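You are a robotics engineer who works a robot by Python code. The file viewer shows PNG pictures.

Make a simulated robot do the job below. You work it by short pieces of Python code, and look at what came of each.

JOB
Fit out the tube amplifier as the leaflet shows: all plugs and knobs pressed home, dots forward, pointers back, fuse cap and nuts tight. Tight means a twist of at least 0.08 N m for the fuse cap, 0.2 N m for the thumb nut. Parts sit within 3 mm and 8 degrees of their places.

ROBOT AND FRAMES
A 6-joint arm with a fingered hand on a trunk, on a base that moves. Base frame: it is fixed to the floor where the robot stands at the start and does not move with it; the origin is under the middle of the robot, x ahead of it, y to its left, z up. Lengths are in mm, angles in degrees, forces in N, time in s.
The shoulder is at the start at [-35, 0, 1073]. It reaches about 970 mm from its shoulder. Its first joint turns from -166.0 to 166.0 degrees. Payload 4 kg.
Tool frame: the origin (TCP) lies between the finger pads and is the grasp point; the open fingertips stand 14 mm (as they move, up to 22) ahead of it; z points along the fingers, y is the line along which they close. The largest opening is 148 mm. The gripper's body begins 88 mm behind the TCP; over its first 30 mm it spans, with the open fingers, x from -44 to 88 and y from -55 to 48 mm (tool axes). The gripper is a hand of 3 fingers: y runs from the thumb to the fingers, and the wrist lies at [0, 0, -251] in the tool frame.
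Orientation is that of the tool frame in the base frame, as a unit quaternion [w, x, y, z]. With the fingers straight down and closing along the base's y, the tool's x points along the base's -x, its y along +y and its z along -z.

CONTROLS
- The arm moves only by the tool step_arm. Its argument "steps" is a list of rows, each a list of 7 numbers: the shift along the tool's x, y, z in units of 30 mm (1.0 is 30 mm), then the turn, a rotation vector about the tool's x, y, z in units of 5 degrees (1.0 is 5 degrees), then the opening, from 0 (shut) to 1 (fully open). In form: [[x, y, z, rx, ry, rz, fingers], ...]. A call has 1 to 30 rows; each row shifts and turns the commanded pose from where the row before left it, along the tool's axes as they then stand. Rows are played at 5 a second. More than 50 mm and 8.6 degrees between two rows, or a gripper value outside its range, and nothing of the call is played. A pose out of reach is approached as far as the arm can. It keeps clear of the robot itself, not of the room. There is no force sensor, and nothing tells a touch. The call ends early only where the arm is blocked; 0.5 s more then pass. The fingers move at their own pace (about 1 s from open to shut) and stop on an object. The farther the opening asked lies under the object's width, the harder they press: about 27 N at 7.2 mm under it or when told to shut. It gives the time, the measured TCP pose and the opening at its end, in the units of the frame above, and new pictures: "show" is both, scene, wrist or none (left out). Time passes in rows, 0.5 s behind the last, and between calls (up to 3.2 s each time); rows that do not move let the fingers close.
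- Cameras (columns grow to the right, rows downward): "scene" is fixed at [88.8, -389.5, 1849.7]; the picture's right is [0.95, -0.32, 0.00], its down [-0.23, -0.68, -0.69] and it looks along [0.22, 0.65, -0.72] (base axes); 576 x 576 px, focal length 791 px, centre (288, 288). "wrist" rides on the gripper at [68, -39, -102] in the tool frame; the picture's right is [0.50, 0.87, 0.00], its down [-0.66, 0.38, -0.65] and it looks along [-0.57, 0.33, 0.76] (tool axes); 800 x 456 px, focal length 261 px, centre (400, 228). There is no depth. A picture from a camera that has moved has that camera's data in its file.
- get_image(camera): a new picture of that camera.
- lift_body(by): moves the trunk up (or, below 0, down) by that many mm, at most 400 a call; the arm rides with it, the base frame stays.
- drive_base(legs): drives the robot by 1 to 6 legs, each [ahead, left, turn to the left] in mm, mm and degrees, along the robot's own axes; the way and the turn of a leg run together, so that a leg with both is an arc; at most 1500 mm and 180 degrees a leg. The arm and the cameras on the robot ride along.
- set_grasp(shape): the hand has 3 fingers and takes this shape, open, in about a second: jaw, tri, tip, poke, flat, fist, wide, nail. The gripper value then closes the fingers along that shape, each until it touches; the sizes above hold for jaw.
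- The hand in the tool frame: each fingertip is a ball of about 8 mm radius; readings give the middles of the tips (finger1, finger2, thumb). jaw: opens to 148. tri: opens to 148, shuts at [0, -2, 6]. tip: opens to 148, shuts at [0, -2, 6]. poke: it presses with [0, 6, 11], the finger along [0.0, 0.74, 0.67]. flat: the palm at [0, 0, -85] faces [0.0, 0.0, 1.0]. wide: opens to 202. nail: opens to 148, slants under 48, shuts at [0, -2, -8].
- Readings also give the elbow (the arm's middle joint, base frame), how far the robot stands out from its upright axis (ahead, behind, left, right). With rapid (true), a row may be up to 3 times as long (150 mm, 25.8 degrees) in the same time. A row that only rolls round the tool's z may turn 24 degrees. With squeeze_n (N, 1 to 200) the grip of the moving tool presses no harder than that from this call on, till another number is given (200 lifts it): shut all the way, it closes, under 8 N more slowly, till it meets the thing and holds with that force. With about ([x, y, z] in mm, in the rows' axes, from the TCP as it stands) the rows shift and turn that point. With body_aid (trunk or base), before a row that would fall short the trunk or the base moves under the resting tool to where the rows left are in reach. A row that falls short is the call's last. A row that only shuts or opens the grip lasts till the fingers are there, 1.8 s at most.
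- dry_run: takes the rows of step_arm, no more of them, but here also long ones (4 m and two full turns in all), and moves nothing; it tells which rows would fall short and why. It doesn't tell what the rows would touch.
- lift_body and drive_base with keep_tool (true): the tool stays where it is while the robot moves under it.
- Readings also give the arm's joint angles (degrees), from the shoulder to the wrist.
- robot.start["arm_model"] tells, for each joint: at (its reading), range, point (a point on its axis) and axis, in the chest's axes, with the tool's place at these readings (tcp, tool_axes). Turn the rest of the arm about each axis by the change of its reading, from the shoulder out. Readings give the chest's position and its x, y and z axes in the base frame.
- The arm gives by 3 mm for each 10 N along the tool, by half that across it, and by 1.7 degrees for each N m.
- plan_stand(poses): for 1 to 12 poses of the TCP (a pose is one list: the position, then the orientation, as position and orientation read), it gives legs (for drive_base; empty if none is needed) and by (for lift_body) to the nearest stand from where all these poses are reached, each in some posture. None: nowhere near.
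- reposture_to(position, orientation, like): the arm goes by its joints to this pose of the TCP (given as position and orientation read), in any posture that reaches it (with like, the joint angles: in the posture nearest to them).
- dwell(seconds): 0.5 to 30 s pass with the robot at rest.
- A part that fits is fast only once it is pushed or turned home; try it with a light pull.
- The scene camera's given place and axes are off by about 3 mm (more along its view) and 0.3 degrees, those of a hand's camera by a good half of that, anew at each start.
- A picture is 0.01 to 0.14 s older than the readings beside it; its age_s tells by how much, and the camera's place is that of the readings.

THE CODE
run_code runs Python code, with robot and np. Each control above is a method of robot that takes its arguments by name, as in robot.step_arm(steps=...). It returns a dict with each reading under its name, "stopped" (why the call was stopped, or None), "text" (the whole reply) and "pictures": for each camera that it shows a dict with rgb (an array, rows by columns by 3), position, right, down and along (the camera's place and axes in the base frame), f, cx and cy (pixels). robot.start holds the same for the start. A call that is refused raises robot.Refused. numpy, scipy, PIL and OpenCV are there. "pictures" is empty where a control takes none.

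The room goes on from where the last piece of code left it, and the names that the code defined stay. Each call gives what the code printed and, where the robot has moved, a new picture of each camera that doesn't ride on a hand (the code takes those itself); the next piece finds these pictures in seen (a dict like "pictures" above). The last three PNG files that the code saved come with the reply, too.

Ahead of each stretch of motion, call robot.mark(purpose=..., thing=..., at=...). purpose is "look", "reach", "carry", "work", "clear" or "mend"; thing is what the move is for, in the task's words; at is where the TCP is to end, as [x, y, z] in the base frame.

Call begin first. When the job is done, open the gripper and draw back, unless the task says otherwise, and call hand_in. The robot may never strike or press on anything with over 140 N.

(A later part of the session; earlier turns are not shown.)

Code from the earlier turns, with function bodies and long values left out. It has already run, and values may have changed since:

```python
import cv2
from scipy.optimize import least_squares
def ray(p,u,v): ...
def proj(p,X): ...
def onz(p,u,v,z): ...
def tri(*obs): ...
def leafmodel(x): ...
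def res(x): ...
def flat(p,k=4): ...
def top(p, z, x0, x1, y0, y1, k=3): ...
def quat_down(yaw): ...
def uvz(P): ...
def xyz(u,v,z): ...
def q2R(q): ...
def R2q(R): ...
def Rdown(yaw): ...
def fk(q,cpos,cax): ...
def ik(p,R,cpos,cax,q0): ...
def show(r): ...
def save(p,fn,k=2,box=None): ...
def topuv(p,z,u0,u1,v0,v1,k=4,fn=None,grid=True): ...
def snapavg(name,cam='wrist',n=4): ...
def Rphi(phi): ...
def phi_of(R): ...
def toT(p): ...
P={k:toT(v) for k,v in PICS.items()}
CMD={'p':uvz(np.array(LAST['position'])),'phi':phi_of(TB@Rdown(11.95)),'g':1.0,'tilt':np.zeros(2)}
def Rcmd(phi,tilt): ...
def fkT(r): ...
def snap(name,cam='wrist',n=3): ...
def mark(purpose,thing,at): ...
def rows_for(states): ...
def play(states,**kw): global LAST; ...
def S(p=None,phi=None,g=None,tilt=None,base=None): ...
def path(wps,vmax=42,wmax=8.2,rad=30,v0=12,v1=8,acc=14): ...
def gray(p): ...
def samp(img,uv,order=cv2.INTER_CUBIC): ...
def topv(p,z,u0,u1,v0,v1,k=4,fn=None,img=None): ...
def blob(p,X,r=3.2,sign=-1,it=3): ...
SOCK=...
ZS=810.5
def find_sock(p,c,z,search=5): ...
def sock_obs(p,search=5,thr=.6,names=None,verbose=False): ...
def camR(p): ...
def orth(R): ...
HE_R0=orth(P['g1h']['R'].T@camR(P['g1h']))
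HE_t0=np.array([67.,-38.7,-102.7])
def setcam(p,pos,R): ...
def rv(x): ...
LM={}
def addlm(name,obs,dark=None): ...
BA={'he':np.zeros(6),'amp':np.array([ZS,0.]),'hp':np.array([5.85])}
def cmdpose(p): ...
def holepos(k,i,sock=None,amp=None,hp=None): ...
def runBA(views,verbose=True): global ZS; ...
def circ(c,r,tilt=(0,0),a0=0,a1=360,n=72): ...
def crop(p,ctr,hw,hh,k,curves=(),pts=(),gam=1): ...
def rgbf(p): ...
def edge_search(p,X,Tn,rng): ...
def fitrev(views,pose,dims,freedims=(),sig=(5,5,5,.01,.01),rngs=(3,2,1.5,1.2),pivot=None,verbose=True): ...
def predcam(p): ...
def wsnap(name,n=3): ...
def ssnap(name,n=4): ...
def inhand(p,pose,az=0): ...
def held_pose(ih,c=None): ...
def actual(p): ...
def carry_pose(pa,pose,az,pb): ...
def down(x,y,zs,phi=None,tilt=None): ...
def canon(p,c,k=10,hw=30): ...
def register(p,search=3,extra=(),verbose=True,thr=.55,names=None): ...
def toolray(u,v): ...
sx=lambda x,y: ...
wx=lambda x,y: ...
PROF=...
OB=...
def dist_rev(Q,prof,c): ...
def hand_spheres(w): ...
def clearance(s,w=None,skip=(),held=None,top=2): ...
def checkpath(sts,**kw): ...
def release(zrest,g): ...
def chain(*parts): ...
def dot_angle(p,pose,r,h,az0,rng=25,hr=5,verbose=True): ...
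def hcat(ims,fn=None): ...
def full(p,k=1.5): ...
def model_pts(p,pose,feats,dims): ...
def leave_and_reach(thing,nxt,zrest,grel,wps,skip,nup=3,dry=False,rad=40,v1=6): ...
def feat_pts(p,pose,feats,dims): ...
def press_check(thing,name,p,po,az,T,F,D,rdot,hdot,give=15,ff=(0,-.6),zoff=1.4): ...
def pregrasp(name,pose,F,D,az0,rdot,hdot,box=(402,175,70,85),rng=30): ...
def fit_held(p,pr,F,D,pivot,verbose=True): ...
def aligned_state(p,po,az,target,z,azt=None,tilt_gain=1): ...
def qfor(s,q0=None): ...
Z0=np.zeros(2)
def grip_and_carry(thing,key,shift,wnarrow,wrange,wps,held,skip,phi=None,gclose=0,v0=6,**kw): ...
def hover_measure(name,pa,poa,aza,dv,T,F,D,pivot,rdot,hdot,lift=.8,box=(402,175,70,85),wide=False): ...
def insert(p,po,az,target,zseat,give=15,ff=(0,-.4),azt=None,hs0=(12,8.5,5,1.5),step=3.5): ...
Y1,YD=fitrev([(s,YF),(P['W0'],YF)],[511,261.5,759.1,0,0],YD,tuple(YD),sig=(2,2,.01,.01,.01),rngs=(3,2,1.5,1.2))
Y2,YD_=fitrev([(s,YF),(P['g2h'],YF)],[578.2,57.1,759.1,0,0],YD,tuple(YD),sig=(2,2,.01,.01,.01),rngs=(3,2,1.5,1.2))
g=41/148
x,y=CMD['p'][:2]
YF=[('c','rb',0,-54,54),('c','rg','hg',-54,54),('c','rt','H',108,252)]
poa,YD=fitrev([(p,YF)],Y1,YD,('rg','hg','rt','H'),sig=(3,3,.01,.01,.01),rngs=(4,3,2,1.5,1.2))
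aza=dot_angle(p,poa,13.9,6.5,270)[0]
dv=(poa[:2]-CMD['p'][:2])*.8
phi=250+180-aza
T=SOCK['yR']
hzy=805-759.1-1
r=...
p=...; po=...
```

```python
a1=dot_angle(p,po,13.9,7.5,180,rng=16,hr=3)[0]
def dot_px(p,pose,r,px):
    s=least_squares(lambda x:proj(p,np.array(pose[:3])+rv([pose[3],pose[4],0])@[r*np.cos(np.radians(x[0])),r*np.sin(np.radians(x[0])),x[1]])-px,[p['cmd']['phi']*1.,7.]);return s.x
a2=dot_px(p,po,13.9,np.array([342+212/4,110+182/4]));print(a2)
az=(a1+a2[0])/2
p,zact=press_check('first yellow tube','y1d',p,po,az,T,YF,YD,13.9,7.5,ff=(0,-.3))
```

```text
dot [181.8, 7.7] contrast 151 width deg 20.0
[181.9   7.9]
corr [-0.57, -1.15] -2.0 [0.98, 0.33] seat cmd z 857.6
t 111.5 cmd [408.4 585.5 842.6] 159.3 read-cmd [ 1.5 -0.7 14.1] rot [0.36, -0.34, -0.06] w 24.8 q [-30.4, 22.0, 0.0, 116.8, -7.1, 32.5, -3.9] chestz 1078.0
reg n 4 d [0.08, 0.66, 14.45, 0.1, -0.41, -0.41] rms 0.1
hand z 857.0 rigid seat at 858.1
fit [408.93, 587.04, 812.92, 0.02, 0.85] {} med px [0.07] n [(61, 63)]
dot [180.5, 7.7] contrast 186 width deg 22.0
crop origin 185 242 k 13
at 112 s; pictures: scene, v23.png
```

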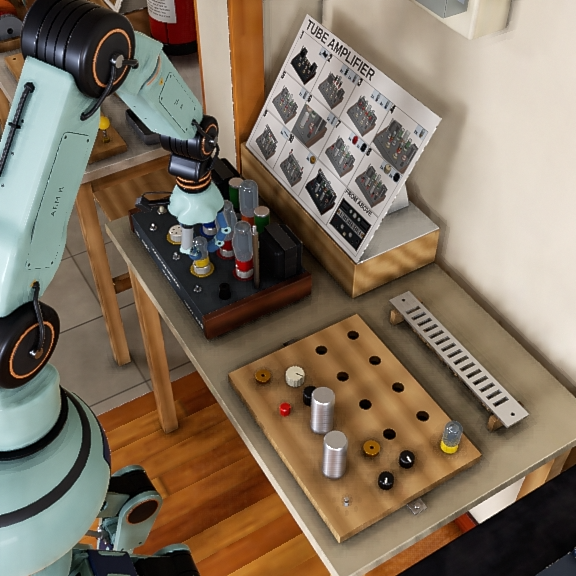

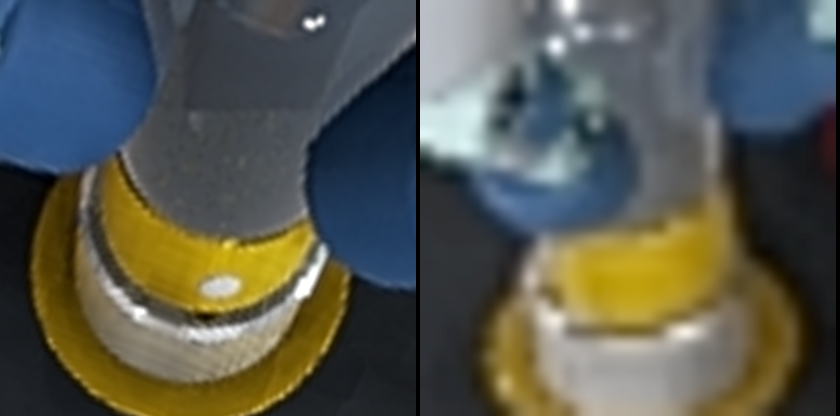

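```python
OB['y1']=('small',*SOCK['yR'],ZS+1.4)
g=41/148;Y2[:2]=577.0,57.3;x,y=CMD['p'][:2]
go=leave_and_reach('first yellow tube','second yellow tube',858,36/148,lambda:[S([x,y+.5,950],160,tilt=Z0),S([400,470,955],152,g,Z0),S([545,140,905],115,g,Z0),S([*Y2[:2],870],110,g,Z0),S([*Y2[:2],805],110,g,Z0)],['y1'],rad=40)
p,poa,aza=pregrasp('y2a',Y2,YF,YD,92,13.9,7.5,rng=20)
hcat([crop(p,(402,190),55,60,5,model_pts(p,poa,YF,YD),gam=.8)])
```

```text
rows 22 clear [('r2', (5.6, [408.0, 586.0, 858.0])), ('y2', (6.5, [577.0, 57.0, 811.0])), ('r1', (9.0, [408.0, 586.0, 858.0]))]
t 113.4 cmd [408.4 585.5 858. ] 159.3 read-cmd [ 2.  -1.6  1.8] rot [0.03, -0.01, -0.05] w 35.2 q [-30.4, 21.6, 0.0, 116.7, -7.1, 33.2, -4.0] chestz 1078.5
t 117.6 cmd [577.   57.3 805. ] 110.0 read-cmd [ 0.9 -1.4  1.4] rot [0.25, 0.03, 0.19] w 41.1 q [29.0, 49.5, 0.0, 69.8, 6.1, 52.5, -23.2] chestz 1078.5
fit [577.46, 58.57, 759.1, -0.0, -0.0] {} med px [0.17] n [(50, 63)]
dot [94.2, 8.5] contrast 165 width deg 19.0
crop origin 347 130 k 5
at 118 s; pictures: scene, v24.png
```

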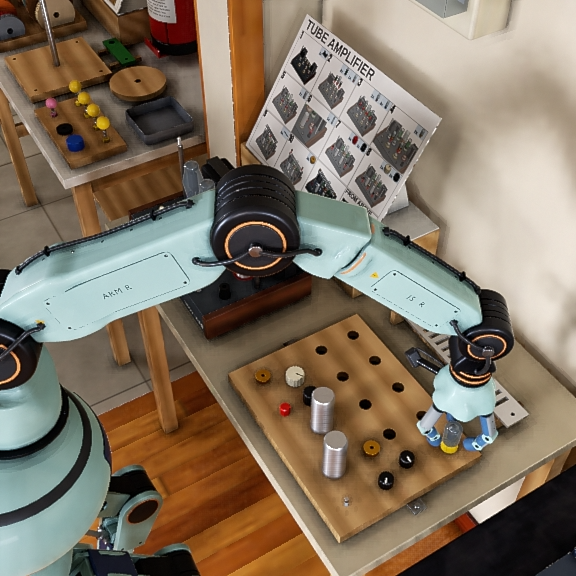

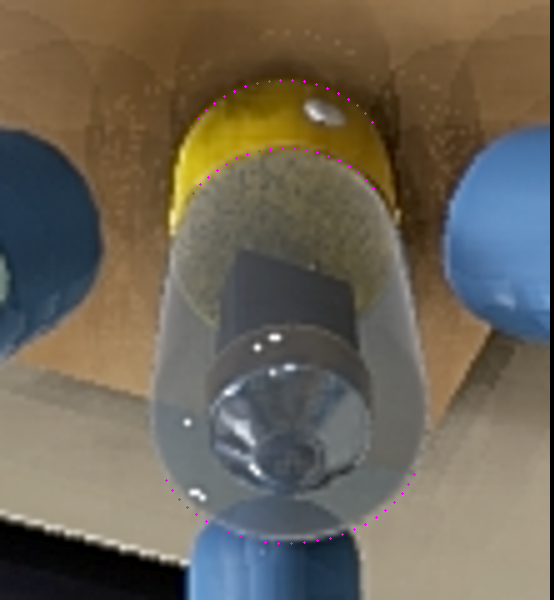

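```python
RINGF=[('c','r',0,-90,90)]
for k,vs in(('yL',('W1','y1c','r1c','b1c','y1d')),('yR',('W1','y1c','r1c','y1d'))):
    o,dd=fitrev([(P[n],RINGF) for n in vs],[*SOCK[k],795,0,0],{'r':21},('r',),sig=(2,2,3,.01,.01))
LAMP=np.array([413.3,775,795]);SH={'L':np.array([378,735,794]),'M':np.array([380.5,639.5,794]),'R':np.array([377.5,541,794])};HOLD=np.array([413,503.5,822])
ims=[crop(P[n],proj(P[n],X+[0,0,dz]),a,a,k,gam=.6) for n,X,dz,a,k in(('y1c',LAMP,8,30,7),('b1c',LAMP,8,21,10),('y1c',SH['M'],8,17,12),('y1c',SH['R'],8,17,12))]
hcat(ims)
ims=[crop(P[n],proj(P[n],X+[0,0,dz]),a,a,k,gam=.5) for n,X,dz,a,k in(('g1c',HOLD,-10,42,5),('r2c',HOLD,-10,26,8),('r1c',HOLD,-10,26,8),('y1c',SH['L'],8,21,10))]
hcat(ims)
```

```text
fit [409.21, 690.88, 795.65, -0.0, 0.0] {'r': 22.02} med px [0.17, 0.08, 0.08, 0.07, 0.08] n [(31, 31), (31, 31), (21, 31), (20, 31), (31, 31)]
fit [408.97, 586.85, 795.09, 0.0, -0.0] {'r': 22.06} med px [0.07, 0.18, 0.08, 0.19] n [(31, 31), (31, 31), (21, 31), (31, 31)]
crop origin 686 24 k 7
crop origin 433 19 k 10
crop origin 452 61 k 12
crop origin 305 109 k 12
crop origin 115 -14 k 5
crop origin 322 15 k 8
crop origin 227 24 k 8
crop origin 630 -13 k 10
at 118 s; pictures: v25.png, v26.png
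```

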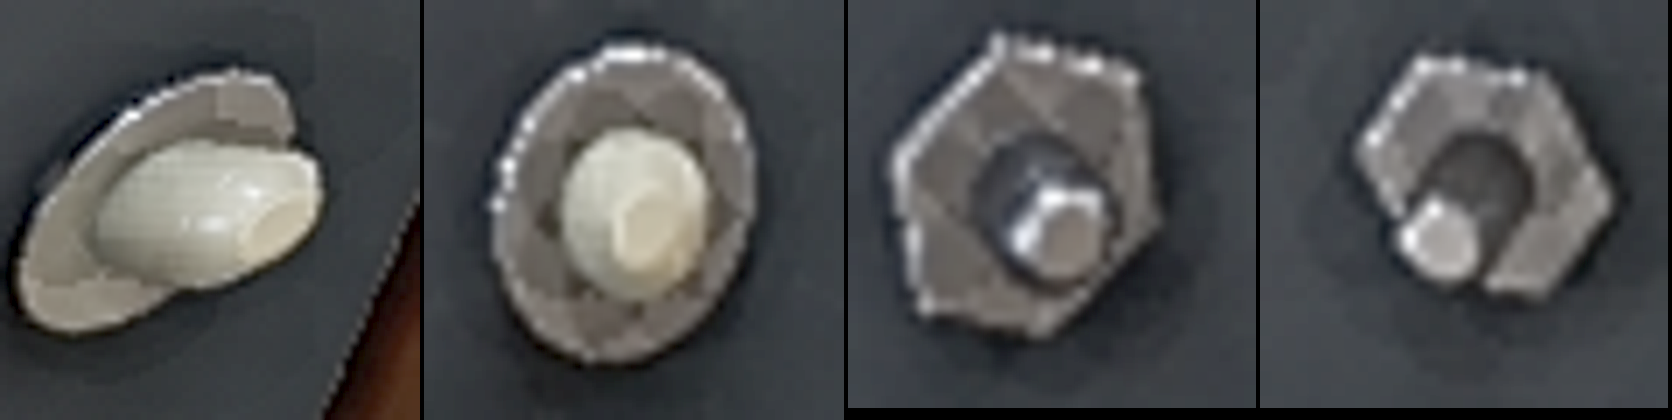

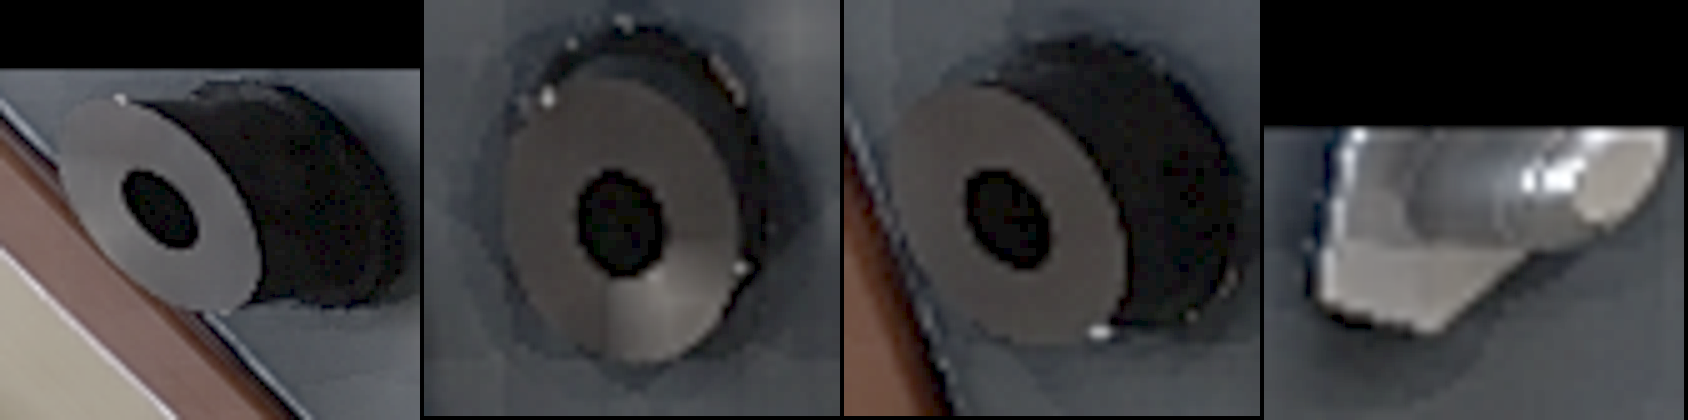

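```python
FULL=[('c','r',0,0,354)]
hp,hd=fitrev([(P[n],FULL) for n in('g1c','r2c','r1c','b1c','W1')],np.r_[tri((P['g1c'],115+161/5,-14+210/5),(P['r2c'],322+196/8,15+223/8),(P['r1c'],227+165/8,24+220/8))[0],0,0],{'r':3.6},('r',),sig=(2,2,3,.01,.01),rngs=(2,1.5,1.2))
hp2,hd2=fitrev([(P[n],[('c','r',0,-80,80)]) for n in('g1c','r1c','b1c','W1')],hp,{'r':9.5},('r',),sig=(.01,.01,.01,.01,.01))
lp,ld=fitrev([(P[n],[('c','r',0,-110,110)]) for n in('y1c','b1c','r1c','r2c','W1','y1d')],[413.3,775,797,0,0],{'r':9},('r',),sig=(3,3,3,.01,.01))
print('lamp tip',tri((P['y1c'],686+277/7,24+230/7),(P['b1c'],433+(650-424)/10,19+228/10)))
print('shM tip',tri((P['y1c'],452+(1062-848)/12,61+238/12),(P['W1'],110+928/5,332/5)))
for k in SH:
    print(k,[(n,np.round(proj(P[n],SH[k]+[0,0,13])).tolist()) for n in('W1','y1c','y1d','g1h','S1')])
CIRC=[(np.r_[SOCK['yL'],795.4],22.03,(-80,80)),(np.r_[SOCK['yR'],795.4],22.03,(-80,80)),(hp[:3],hd['r'],(0,354)),(lp[:3],ld['r'],(-110,110))]
def register2(p,circs=None,extra=(),verbose=True,use_sock=False,dz=None):
    t,R=cmdpose(p);dzr=p['tcp'][2]-t[2];d0=np.zeros(6);d0[2]=(dzr if abs(dzr)>2.5 else 0) if dz is None else dz;load=abs(d0[2]);d=d0.copy()
    def cam(d): R2=rv(d[3:])@R;return t+d[:3]+R2@(HE_t0+BA['he'][:3]),R2@rv(BA['he'][3:])@HE_R0
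    def pr(d,X): pos,Rc=cam(d);Y=(X-pos)@Rc;return Y[:,:2]/Y[:,2:]*p['f']+[p['cx'],p['cy']]
    setcam(p,*cam(d));ex=list(extra)
    if use_sock: ex+=[(holepos(k,i),px) for k,i,px in sock_obs(p,3,.55)]
    for rng in(3,2,1.3,1.2):
        setcam(p,*cam(d));XS=[];Q=[];N=[];cnt=[]
        for c,r,(a0,a1) in (CIRC if circs is None else circs):
            if (c-p['position'])@p['along']<30: cnt.append(0);continue
            X,Tn=feat_pts(p,np.r_[c,0,0],[('c',r,0,a0,a1)],{});q,n,ok=edge_search(p,X,Tn,rng);ok&=(q[:,0]>4)&(q[:,0]<796)&(q[:,1]>4)&(q[:,1]<452)
            if 'mask' in p: ok&=~p['mask'][np.clip(q[:,1].astype(int),0,455),np.clip(q[:,0].astype(int),0,799)]
            XS.append(X[ok]);Q.append(q[ok]);N.append(n[ok]);cnt.append(int(ok.sum()))
        X=np.vstack(XS);q=np.vstack(Q);n=np.vstack(N)
        def f(d):
            r=((pr(d,X)-q)*n).sum(1)/.6;r=np.sign(r)*np.sqrt(np.log1p(r*r*3)/3)
            e=((pr(d,np.array([e[0] for e in ex]))-np.array([e[1] for e in ex]))/.2).ravel() if ex else []
            return np.r_[r,e,(d-d0)[:3]/[.7+.1*load,.7+.1*load,.9],d[3:]/(.15+.04*load)]
        d=least_squares(f,d).x
    p['d']=d;setcam(p,*cam(d))
    if verbose: print('reg2',cnt,len(ex),'d',np.round(d,2).tolist(),'med',round(float(np.median(np.abs(((pr(d,X)-q)*n).sum(1)))),2))
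def handmask(p,w):
    H=hand_spheres(w)[:54];Rc=rv(BA['he'][3:])@HE_R0;Y=(H[:,:3]-(HE_t0+BA['he'][:3]))@Rc;m=np.zeros((456,800),np.uint8)
    for y,r in zip(Y,H[:,3]):
        if y[2]>15: cv2.circle(m,(int(400+260.8*y[0]/y[2]),int(228+260.8*y[1]/y[2])),int(260.8*(r+1.5)/y[2]*np.linalg.norm(y)/y[2]),1,-1)
    m[355:]=1;p['mask']=m>0
for n in('y1c','b1c'):
    q=dict(P[n]);handmask(q,25);print(n,np.round(P[n]['d'],2));register2(q)
```

```text
fit [412.75, 503.14, 819.69, 0.0, 0.0] {'r': 3.48} med px [0.08, 0.08, 0.17, 0.08, 0.08] n [(60, 60), (60, 60), (60, 60), (60, 60), (60, 60)]
fit [412.75, 503.14, 819.69, -0.0, -0.0] {'r': 9.19} med px [0.17, 0.2, 0.3, 0.08] n [(26, 27), (25, 27), (27, 27), (27, 27)]
fit [413.35, 774.91, 797.42, 0.0, -0.0] {'r': 9.1} med px [0.2, 0.09, 0.17, 0.17, 0.16, 0.48] n [(37, 37), (37, 37), (37, 37), (37, 37), (37, 37), (23, 37)]
lamp tip (array([413.7, 775.1, 808.7]), [0.0, 0.0])
shM tip (array([380.2, 639. , 806.7]), [0.3, 0.3])
L [('W1', [377.0, 111.0]), ('y1c', [659.0, 7.0]), ('y1d', [688.0, -5.0]), ('g1h', [502.0, 367.0]), ('S1', [154.0, 225.0])]
M [('W1', [296.0, 67.0]), ('y1c', [471.0, 81.0]), ('y1d', [476.0, 87.0]), ('g1h', [511.0, 341.0]), ('S1', [176.0, 253.0])]
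R [('W1', [192.0, 5.0]), ('y1c', [321.0, 130.0]), ('y1d', [313.0, 147.0]), ('g1h', [529.0, 302.0]), ('S1', [198.0, 286.0])]
y1c [ 0.4  0.1  0.5  0.  -0.  -0.1]
reg2 [27, 27, 0, 37] 0 d [0.41, 0.14, 0.22, -0.0, -0.01, -0.08] med 0.07
b1c [ 0.2 -0.5  0.2 -0.  -0.  -0.2]
reg2 [17, 17, 60, 37] 0 d [0.07, -0.12, -0.16, -0.13, -0.04, -0.12] med 0.07
at 118 s; pictures: none, as the robot has not moved
```

```python
def register(p,**kw):
    handmask(p,max(10,p['read']['width']-2));register2(p,use_sock=True,**kw)
aza=92.5;dv=(poa[:2]-CMD['p'][:2])*.8;phi=110+180-aza;T=SOCK['yL']
r=grip_and_carry('second yellow tube','y2',dv,32,(20,31),lambda:[S([*CMD['p'][:2],880],113),S([480,270,945],145),S([398,470,955],175),S([400,620,955],phi),S([*T,945],phi),S([*T,ZS+1.4+hzy+19],phi)],(hzy+13,14),['s_yL'])
if r: p,po,az=hover_measure('y2c','y2a',poa,aza,dv,T,YF,YD,40,13.9,7.5,box=(402,180,60,70),wide=True);dot_angle(p,po,13.9,7.5,180,rng=16,hr=3)
```

```text
t 118.8 cmd [577.4  58.3 805. ] 110.0 read-cmd [ 2.1 -0.6  0.9] rot [0.1, 0.06, 0.19] w 31.9 q [28.9, 49.4, 0.0, 70.1, 6.0, 52.3, -23.1] chestz 1078.5
[[13.8, 9.0, 3.0], [-15.3, 7.3, 2.3], [-0.3, -18.9, 2.9]]
odd width
at 119 s; pictures: scene
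```

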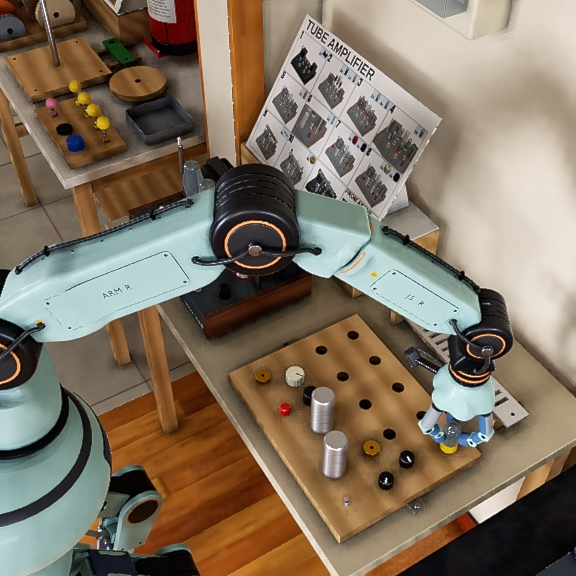

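```python
p=wsnap('y2b');pb=fit_held(p,poa+[0,0,1.5,0,0],YF,YD,40);dot_angle(p,pb,13.9,7.5,92,rng=18,hr=3)
hcat([crop(p,(402,190),90,60,5,model_pts(p,pb,YF,YD),gam=.8)])
```

```text
fit [576.52, 58.52, 760.44, -0.99, -2.7] {} med px [0.18] n [(50, 63)]
dot [93.5, 8.7] contrast 161 width deg 18.0
crop origin 312 130 k 5
at 119 s; pictures: v27.png
```

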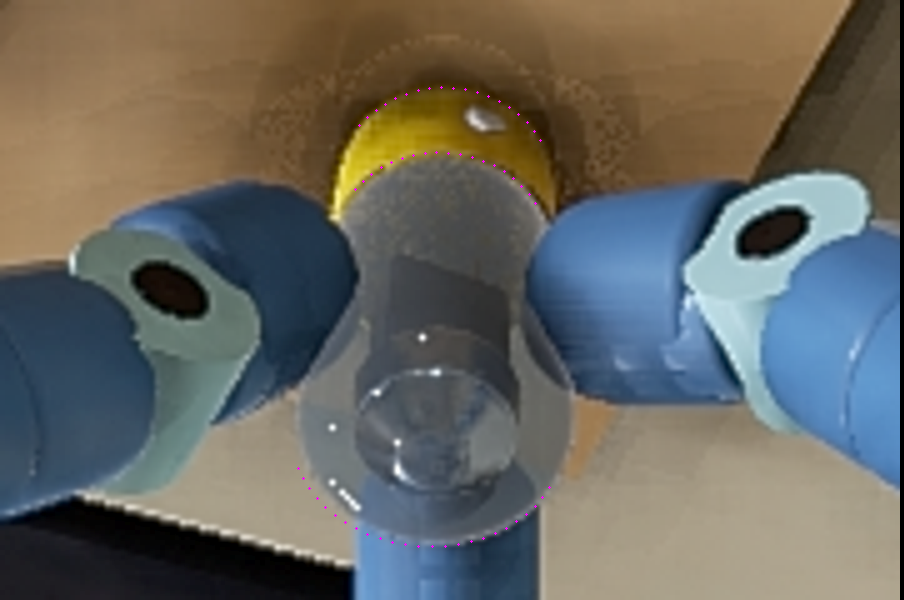

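```python
def carry(thing,key,wps,held,skip,w,v0=6,rad=35):
    OB.pop(key,None);st_=path(wps,rad=rad,v0=v0);c=checkpath(st_,w=w,held=held,skip=['board']+skip)
    if c<3: print('not played');return None
    mark('carry',thing,st_[-1]['p']);play(st_);return st_
r=carry('second yellow tube','y2',[S([*CMD['p'][:2],880],113),S([480,270,945],145),S([398,470,955],175),S([400,620,955],phi),S([*T,945],phi),S([*T,ZS+1.4+hzy+19],phi)],(hzy+13,14),['s_yL'],24)
if r: p,po,az=hover_measure('y2c','y2b',pb,92.5,[0,0],T,YF,YD,40,13.9,7.5,lift=0,box=(402,180,60,70),wide=True);dot_angle(p,po,13.9,7.5,180,rng=16,hr=3)
```

```text
rows 22 clear [('b2', (9.3, [409.0, 691.0, 877.0])), ('b1', (13.1, [409.0, 691.0, 877.0])), ('y1', (24.5, [400.0, 588.0, 955.0]))]
t 123.7 cmd [409.3 691.  877. ] 197.5 read-cmd [1.5 1.2 1. ] rot [-0.09, 0.14, 0.05] w 31.9 q [-41.9, 27.3, 0.0, 103.1, -9.5, 42.8, -29.6] chestz 1078.5
reg2 [27, 27, 60, 0] 0 d [0.21, 0.61, 1.02, -0.08, -0.01, -0.08] med 0.07
prior [409.27, 690.66, 833.46, 2.57, -1.13] 179.9 target [409.3 691. ]
fit [409.2, 690.84, 833.46, 1.96, -1.61] {} med px [0.08] n [(60, 63)]
dot [178.5, 8.3] contrast 185 width deg 22.0
axis at grip, tool frame [0.93, -2.34, 4.6] tips mean [ 0.2 -0.4  3.3]
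crop origin 342 110 k 4
dot [178.4, 8.1] contrast 158 width deg 20.0
at 124 s; pictures: scene, v28.png
```

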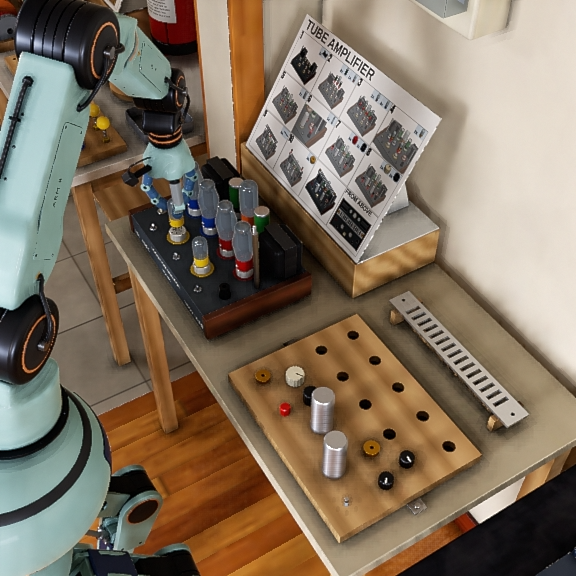

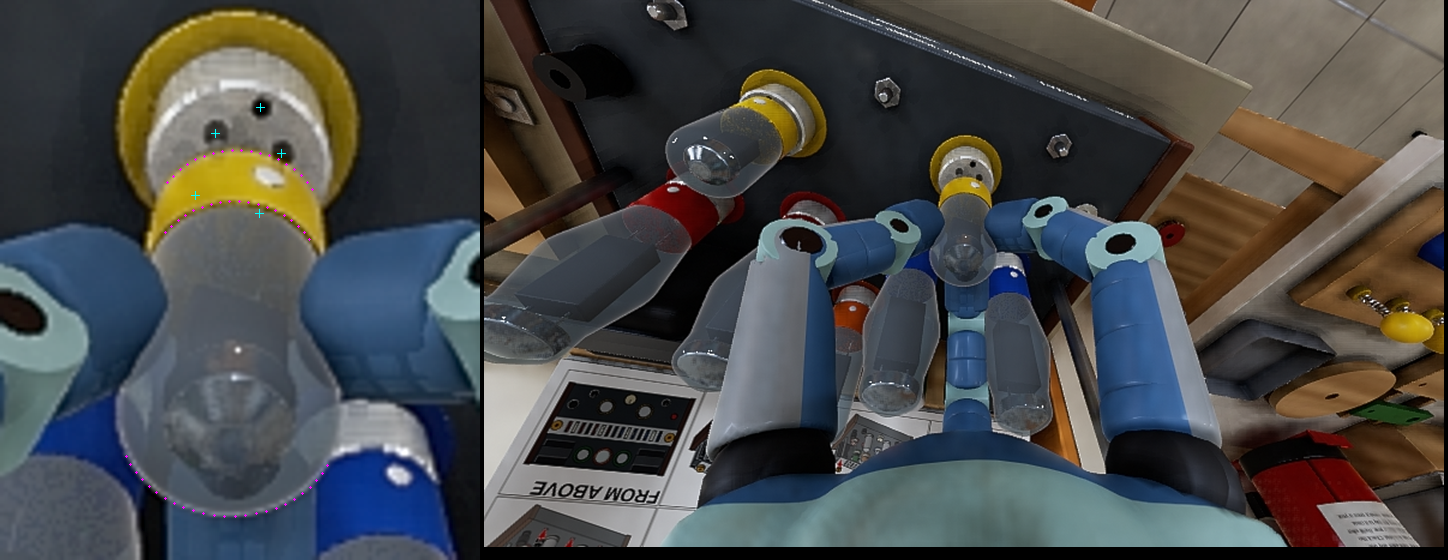

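```python
a=aligned_state(p,po,az,T,ZS+1.4);print(clearance(a,w=24),clearance(a,w=36))
p,zact=press_check('second yellow tube','y2d',p,po,az,T,YF,YD,13.9,7.5,ff=(0,-.3));print(p['tips'])
```

```text
[(6.0, 'b1'), (7.7, 'b2')] [(3.9, 'b1'), (6.8, 'b2')]
corr [1.27, 1.63] 1.4 [-2.0, 1.56] seat cmd z 856.6
t 126.1 cmd [410.6 692.2 841.6] 198.9 read-cmd [ 1.2 -0.  15. ] rot [0.21, -0.02, -0.07] w 34.7 q [-41.7, 31.1, 0.0, 100.7, -9.8, 43.9, -30.8] chestz 1077.6
reg2 [27, 27, 60, 0] 0 d [0.12, 0.74, 15.0, 0.08, 0.08, -0.17] med 0.07
hand z 856.6 rigid seat at 857.6
fit [409.1, 690.93, 813.9, -0.08, 0.29] {} med px [0.14] n [(60, 63)]
dot [179.3, 8.2] contrast 184 width deg 21.5
crop origin 161 210 k 13
[[ 14.5   8.7   2.2]
 [-14.2  10.    0.7]
 [ -0.3 -18.9   2.9]]
at 126 s; pictures: scene, v29.png
```

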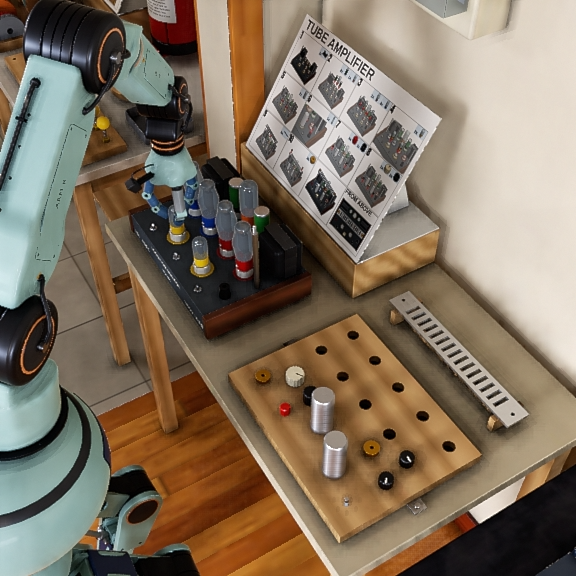

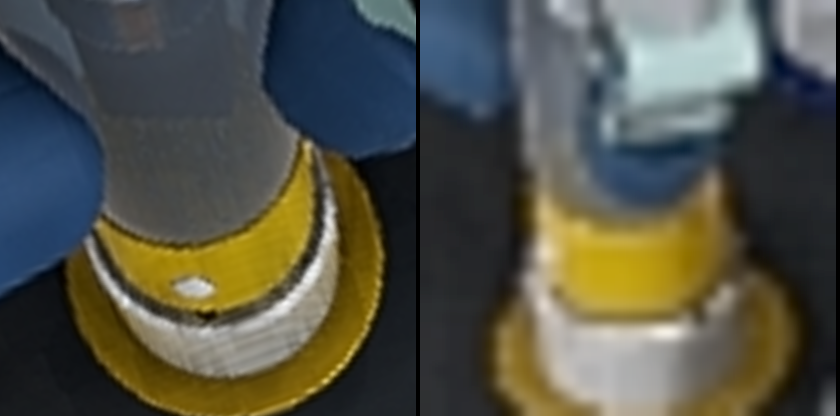

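```python
OB['y2']=('small',*SOCK['yL'],ZS+1.4)
CF=[('c','rt','H',84,276),('c','rb',0,-60,60),('s','r',8,70)]
s=P['Sy']
C1,CD=fitrev([(s,CF),(P['W0'],CF)],[425.7,196.5,758.5,0,0],{'rt':18.5,'rb':19,'r':19,'H':82},('rt','rb','r','H'),sig=(2,2,.01,.01,.01))
C2,CD2=fitrev([(s,CF),(P['W0'],CF),(P['g2h'],CF)],[397.9,119.1,758.5,0,0],CD,('rt','rb','r','H'),sig=(2,2,.01,.01,.01))
hcat([crop(q,proj(q,Y[:3]+[0,0,42]),a,b,k,model_pts(q,Y,CF,CD2),gam=.8) for q,Y,a,b,k in((s,C2,18,30,10),(P['g2h'],C2,75,55,6))])
OB['can1']=('can',*C1[:2],758.5);OB['can2']=('can',*C2[:2],758.5)
for k in('yR','yL'): print(k,[(ph,clearance(S([*SOCK[k],871],ph,46/148,Z0),top=1,skip=['y1','y2'])[0]) for ph in (114,120,126,234,240,246)])
```

```text
fit [426.26, 197.3, 758.5, 0.0, 0.0] {'rt': 18.24, 'rb': 17.14, 'r': 18.26, 'H': 78.73} med px [0.18, 0.09] n [(76, 82), (76, 82)]
fit [398.39, 119.15, 758.5, 0.0, -0.0] {'rt': 15.96, 'rb': 17.35, 'r': 18.03, 'H': 82.72} med px [0.31, 0.3, 0.17] n [(65, 82), (74, 82), (70, 82)]
crop origin 316 424 k 10
crop origin 158 23 k 6
yR [(114, (12.9, 'r1')), (120, (9.6, 'r2')), (126, (5.3, 'r2')), (234, (12.9, 'r1')), (240, (9.6, 'r2')), (246, (5.3, 'r2'))]
yL [(114, (5.6, 'b1')), (120, (10.0, 'b1')), (126, (12.3, 'b2')), (234, (5.6, 'b1')), (240, (10.0, 'b1')), (246, (12.3, 'b2'))]
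at 126 s; pictures: v30.png
```

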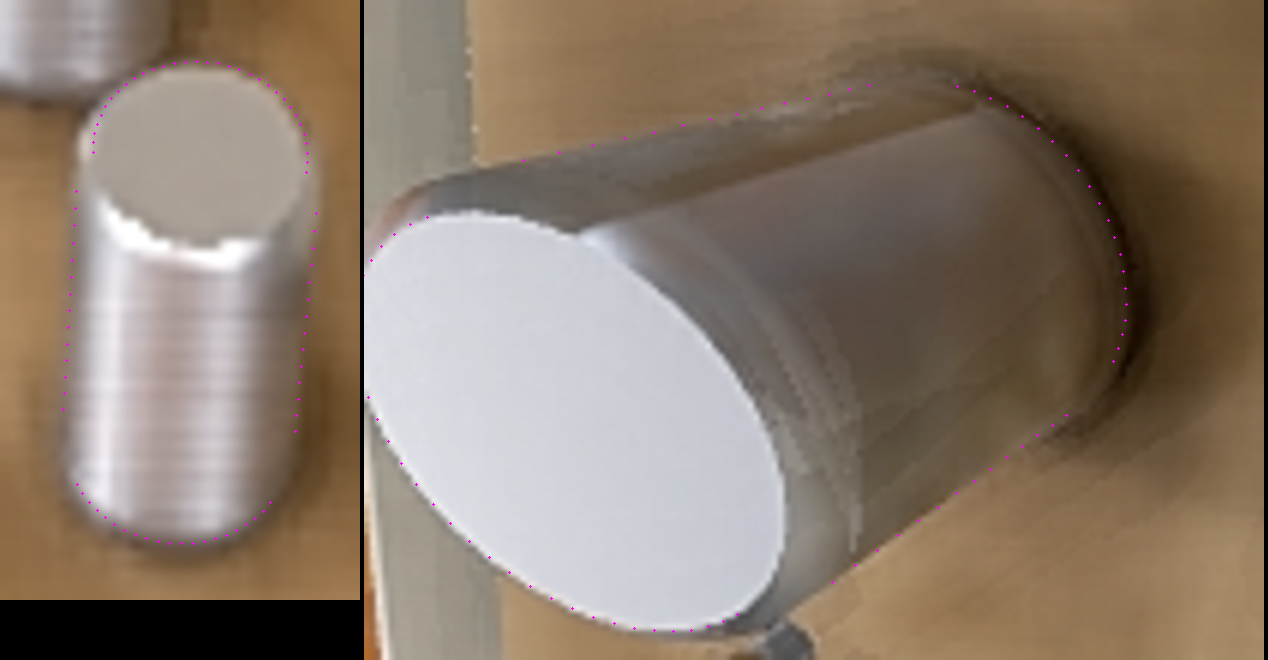

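```python
PROF['can']=[(18.7,0),(18.2,4),(18.2,79),(16,83)]
g=50/148;x,y=CMD['p'][:2];C1[:2]=425.6,197.4
go=leave_and_reach('second yellow tube','first shield can',857.5,36/148,lambda:[S([x-.5,y-.5,900]),S([x-3,y-1.5,955],199,tilt=Z0),S([395,480,955],200,g,Z0),S([415,280,925],200,g,Z0),S([*C1[:2],905],200,g,Z0),S([*C1[:2],835],200,g,Z0)],['y2'],rad=35)
CD={'rt':16,'H':82.7,'rb':18.3,'r':18}
CF=[('c','rt','H',0,354),('c','rb',0,-54,54),('s','r',8,44)]
p=wsnap('c1a');poa,CD=fitrev([(p,CF)],C1,CD,('rb','r','rt'),sig=(3,3,.01,.01,.01),rngs=(4,3,2,1.5,1.2))
hcat([crop(p,(402,180),65,75,6,model_pts(p,poa,CF,CD),gam=.8)])
```

```text
rows 21 clear [('b1', (4.4, [411.0, 692.0, 858.0])), ('can1', (6.2, [426.0, 197.0, 844.0])), ('b2', (6.7, [411.0, 692.0, 858.0]))]
t 127.2 cmd [410.6 692.2 857.5] 198.9 read-cmd [0.  0.2 1.5] rot [0.03, 0.25, 0.15] w 37.3 q [-41.7, 30.8, 0.0, 100.7, -9.6, 44.4, -31.1] chestz 1078.5
t 131.2 cmd [425.6 197.4 835. ] 200.0 read-cmd [ 0.3 -0.1  0.8] rot [-0.09, 0.13, 0.07] w 49.6 q [22.7, 23.4, 0.0, 118.3, 7.5, 29.7, -109.7] chestz 1078.5
fit [425.85, 198.04, 758.5, 0.0, -0.0] {'rb': 17.38, 'r': 18.0, 'rt': 14.24} med px [0.17] n [(7, 107)]
crop origin 337 105 k 6
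at 131 s; pictures: scene, v31.png
```

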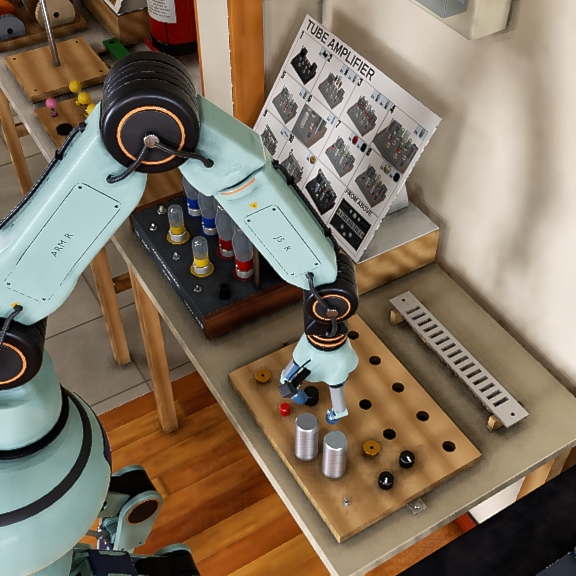

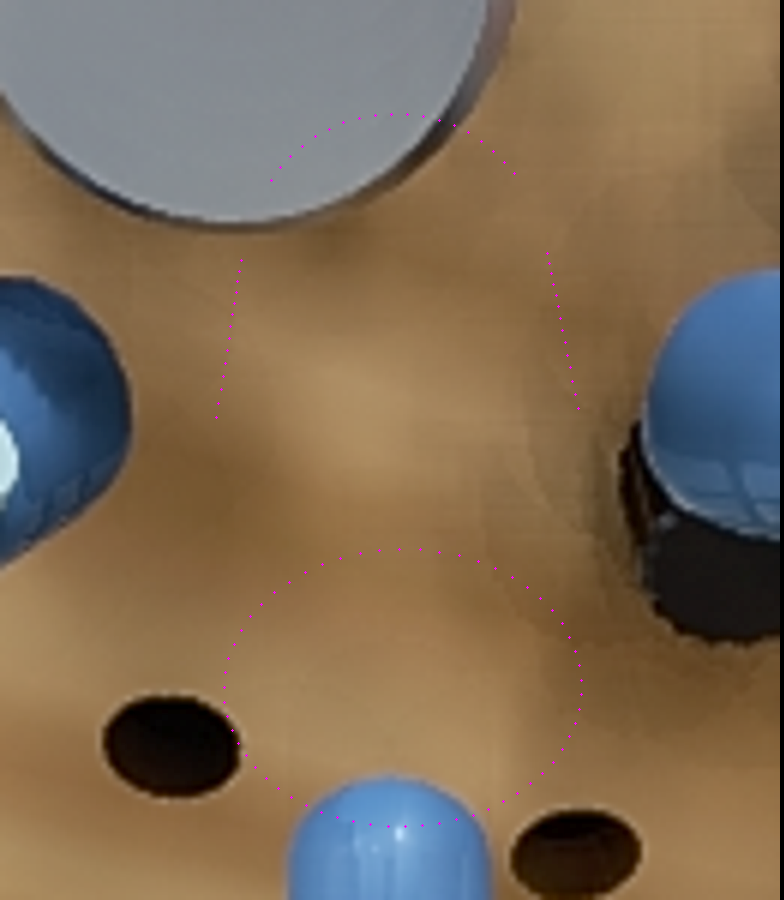

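```python
for s_ in go[-9:]: print(s_['p'],round(s_['phi']),round(s_['g']*148),clearance(s_,skip=['y2'],top=1))
s=ssnap('Sc1',6)
CD={'rt':16,'H':82.7,'rb':17.4,'r':18}
c=onz(s,306.5,423,841.2);print(c)
SCF=[('c','rt','H',84,276),('c','rb',0,-60,60),('s','r',8,70)]
C1,_=fitrev([(s,SCF),(p,[('c','rt','H',0,354)])],[c[0],c[1],758.5,0,0],CD,sig=(4,4,.01,.01,.01),rngs=(8,4,2,1.5,1.2))
fitrev([(s,SCF)],C2,CD,sig=(4,4,.01,.01,.01))
hcat([full(p,1.3),crop(s,(330,430),100,100,3)])
```

```text
[401.8 411.8 944.8] 200 50 [(55.2, 'postR')]
[405.8 371.7 938.8] 200 50 [(90.5, 'postR')]
[409.8 331.6 932.7] 200 50 [(114.4, 'can1')]
[413.9 291.6 926.4] 200 50 [(84.5, 'can1')]
[418.6 251.9 918.2] 200 50 [(63.4, 'can1')]
[423.5 213.7 905.7] 200 50 [(50.2, 'can1')]
[425.6 197.5 873. ] 200 50 [(22.4, 'can1')]
[425.6 197.4 847.4] 200 50 [(6.8, 'can1')]
[425.6 197.4 835. ] 200 50 [(6.2, 'can1')]
[376.1 166.3 841.2]
fit [378.01, 168.54, 758.5, -0.0, 0.0] {} med px [0.26, 0.23] n [(71, 82), (40, 60)]
fit [398.1, 119.37, 758.5, 0.0, -0.0] {} med px [0.29] n [(77, 82)]
crop origin 230 330 k 3
at 131 s; pictures: v32.png
```

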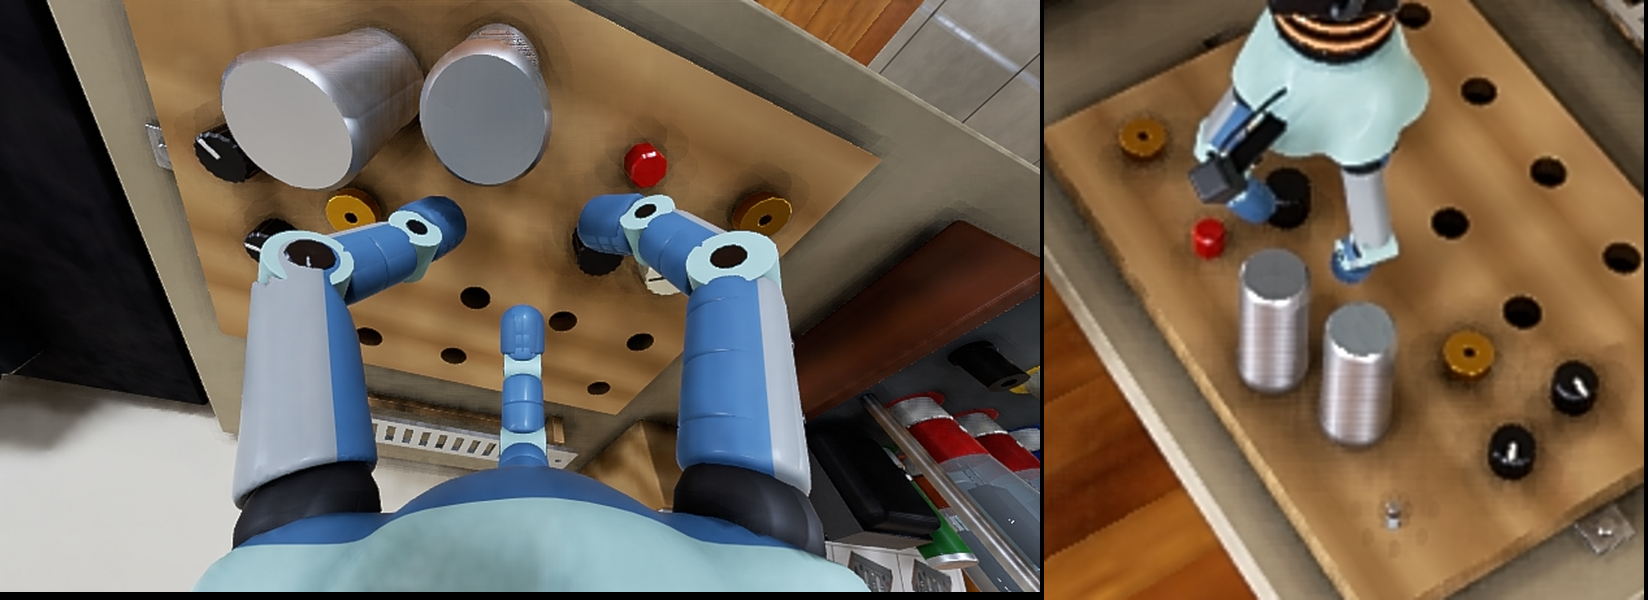

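```python
OB['can1']=('can',*C1[:2],758.5);OB['can2']=('can',398.1,119.4,758.5)
def checkpath(sts,tau=1.0,**kw):
    A=[S()]+sts+[sts[-1]]*3;best={};lag={k:np.copy(v) for k,v in A[0].items()}
    for a,b in zip(A[:-1],A[1:]):
        for t in(.25,.5,.75,1):
            s={k:a[k]+(b[k]-a[k])*t for k in a};lag={k:lag[k]+(s[k]-lag[k])*(1-np.exp(-.25/tau)) for k in s}
            for x in(s,lag):
                for d,k in clearance(x,**kw):
                    if d<best.get(k,(1e9,))[0]: best[k]=(d,np.round(x['p']).tolist())
    o=sorted(best.items(),key=lambda x:x[1][0])[:3];print('rows',len(sts),'clear',o);return o[0][1][0]
def with_descent(wps,end,rad=35,v0=8,vd=14,vmax=42):
    """flowing path to the last waypoint, then a slow straight descent to end"""
    a=path(wps,rad=rad,v0=v0,v1=vd,vmax=vmax);d=np.linalg.norm(end['p']-a[-1]['p']);n=max(2,int(np.ceil(d/vd+.4)));f=np.cumsum(np.r_[np.ones(n-1),.55]);f/=f[-1]
    return a+[{k:a[-1][k]+(end[k]-a[-1][k])*t for k in end} for t in f]
g=52/148
st_=with_descent([S([425.6,197.4,880],195,g),S([*C1[:2],888],180,g),S([*C1[:2],868],180,g)],S([*C1[:2],835],180,g),rad=18)
if checkpath(st_)>3:
    mark('mend','first shield can',st_[-1]['p']);play(st_)
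    p=wsnap('c1a');poa,CD=fitrev([(p,CF)],C1,CD,('rb','r','rt'),sig=(3,3,.01,.01,.01),rngs=(4,3,2,1.5,1.2))
    hcat([crop(p,(402,180),65,75,6,model_pts(p,poa,CF,CD),gam=.8)])
```

```text
rows 8 clear [('can1', (7.4, [379.0, 169.0, 845.0])), ('can2', (10.6, [426.0, 197.0, 836.0]))]
t 133.2 cmd [378.  168.5 835. ] 180.0 read-cmd [ 1.6 -0.9  1.9] rot [0.04, 0.11, -0.06] w 51.5 q [29.2, 21.2, 0.0, 123.9, 10.5, 26.9, -98.9] chestz 1078.5
fit [375.84, 169.21, 758.5, -0.0, -0.0] {'rb': 15.83, 'r': 17.82, 'rt': 15.63} med px [0.19] n [(92, 107)]
crop origin 337 105 k 6
at 133 s; pictures: scene, v33.png
```

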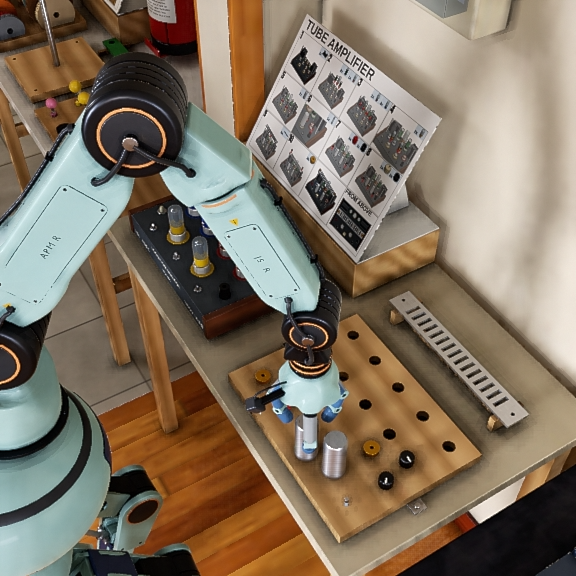

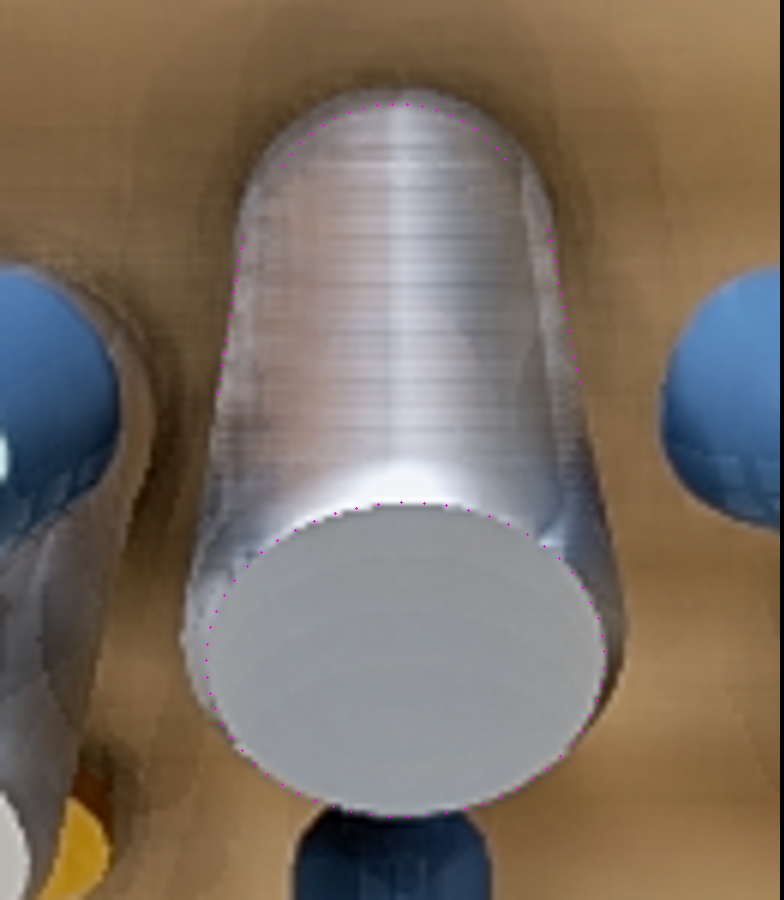

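```python
CD={'rt':15.8,'H':82.7,'rb':17.9,'r':17.9}
q,d_=fitrev([(p,CF)],[376.3,169.2,758,0,0],CD,('rb','r'),sig=(3,3,3,.01,.01),rngs=(1.5,1.2,1.2))
q2,d2=fitrev([(P['g2h'],CF),(P['W0'],CF),(s,SCF)],[398.1,119.3,757.7,0,0],CD,('rb','r','rt','H'),sig=(3,3,.01,.01,.01),rngs=(1.5,1.2,1.2))
# the board's holes tell the hand's true height
for c in([511.3,261.7],[510.9,193.6],[510.2,125.4],[579.2,193.2],[578.8,125.2],[579.2,261.4]):
    print(c,proj(p,[*c,757.5]),end=' ')
    o,_=fitrev([(P['Sy'] if False else s,FULL)],[*c,757.5,0,0],{'r':10.1},sig=(3,3,.01,.01,.01))
hcat([crop(p,(402,140),40,35,9,model_pts(p,q,CF,d_),gam=.8),full(p,1.2)])
```

```text
fit [376.68, 169.22, 757.45, -0.0, -0.0] {'rb': 18.27, 'r': 18.01} med px [0.19] n [(98, 107)]
fit [398.33, 119.19, 757.7, 0.0, -0.0] {'rb': 17.14, 'r': 18.17, 'rt': 15.95, 'H': 83.52} med px [0.18, 0.26, 0.32] n [(90, 107), (90, 107), (76, 82)]
[511.3, 261.7] [489.5 268.6] fit [510.59, 262.61, 757.5, -0.0, -0.0] {} med px [0.32] n [(28, 60)]
[510.9, 193.6] [425.  268.4] fit [510.97, 193.74, 757.5, -0.0, 0.0] {} med px [0.19] n [(60, 60)]
[510.2, 125.4] [360.3 267.9] fit [510.87, 125.77, 757.5, -0.0, 0.0] {} med px [0.08] n [(60, 60)]
[579.2, 193.2] [421.2 305. ] fit [578.95, 193.73, 757.5, -0.0, 0.0] {} med px [0.19] n [(60, 60)]
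[578.8, 125.2] [365.6 304.8] fit [578.83, 125.8, 757.5, -0.0, 0.0] {} med px [0.08] n [(60, 60)]
[579.2, 261.4] [476.8 305. ] fit [579.11, 261.94, 757.5, -0.0, 0.0] {} med px [0.09] n [(60, 60)]
crop origin 362 105 k 9
at 133 s; pictures: v34.png
```

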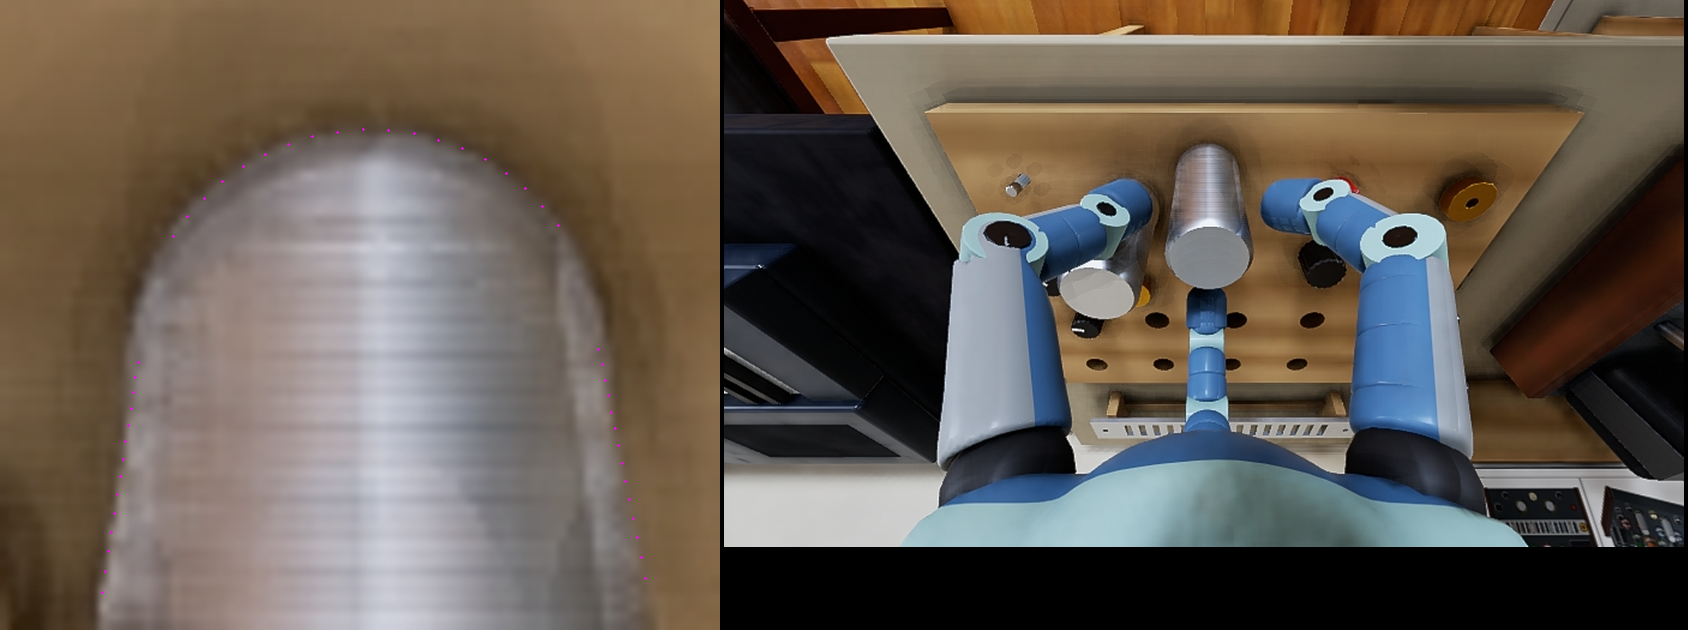

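```python
s=ssnap('Sc1b',4);BH=[]
for u_ in(511,579):
    for v_ in(329.8,261.8,193.7,125.7,57.7):
        if u_==511 and v_<60: continue
        o,_=fitrev([(s,FULL)],[u_,v_,757.5,0,0],{'r':10.1},sig=(3,3,.01,.01,.01),verbose=False);BH.append(o[:3])
print(np.round(BH,1).tolist())
A=np.array([[1,(b[0]>540)*1.,round((b[1]-57.7)/68)] for b in BH]);B_=np.array(BH)[:,:2];ok=np.ones(len(B_),bool)
for _ in range(3): co=np.linalg.lstsq(A[ok],B_[ok],rcond=None)[0];ok=np.linalg.norm(A@co-B_,axis=1)<.5
print(co,ok);BCIRC=[(np.r_[x,757.5],10.1,(0,354)) for x in A@co]
def bregister(p,extra=()):
    handmask(p,max(10,p['read']['width']-2));register2(p,BCIRC,extra)
nutx=[(LM['nutL'],blob(p,LM['nutL'],5)[0])]
bregister(p,nutx);d=p['d']
CD={'rt':15.9,'H':83.3,'rb':18.2,'r':18.0}
poa,CD=fitrev([(p,CF)],[377.8,168.7,757.5,0,0],CD,('rb','r','rt','H'),sig=(3,3,.01,.01,.01),rngs=(1.5,1.2,1.2))
print('offset from the true hand',poa[:2]-actual(p)[0][:2])
```

```text
[[514.0, 326.9, 757.5], [511.3, 262.0, 757.5], [511.0, 193.7, 757.5], [510.9, 125.8, 757.5], [579.3, 329.6, 757.5], [579.1, 261.9, 757.5], [578.9, 193.7, 757.5], [578.8, 125.8, 757.5], [578.7, 57.7, 757.5]]
[[510.7  57.8]
 [ 67.9  -0.1]
 [  0.2  68. ]] [False  True  True  True  True  True  True  True  True]
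reg2 [0, 60, 43, 60, 0, 60, 27, 60, 28] 1 d [1.05, -0.42, 0.78, 0.12, 0.05, -0.09] med 0.08
fit [378.98, 168.86, 757.5, -0.0, 0.0] {'rb': 19.2, 'r': 18.27, 'rt': 16.05, 'H': 81.85} med px [0.17] n [(100, 107)]
offset from the true hand [-0.1  0.7]
at 133 s; pictures: none, as the robot has not moved
```

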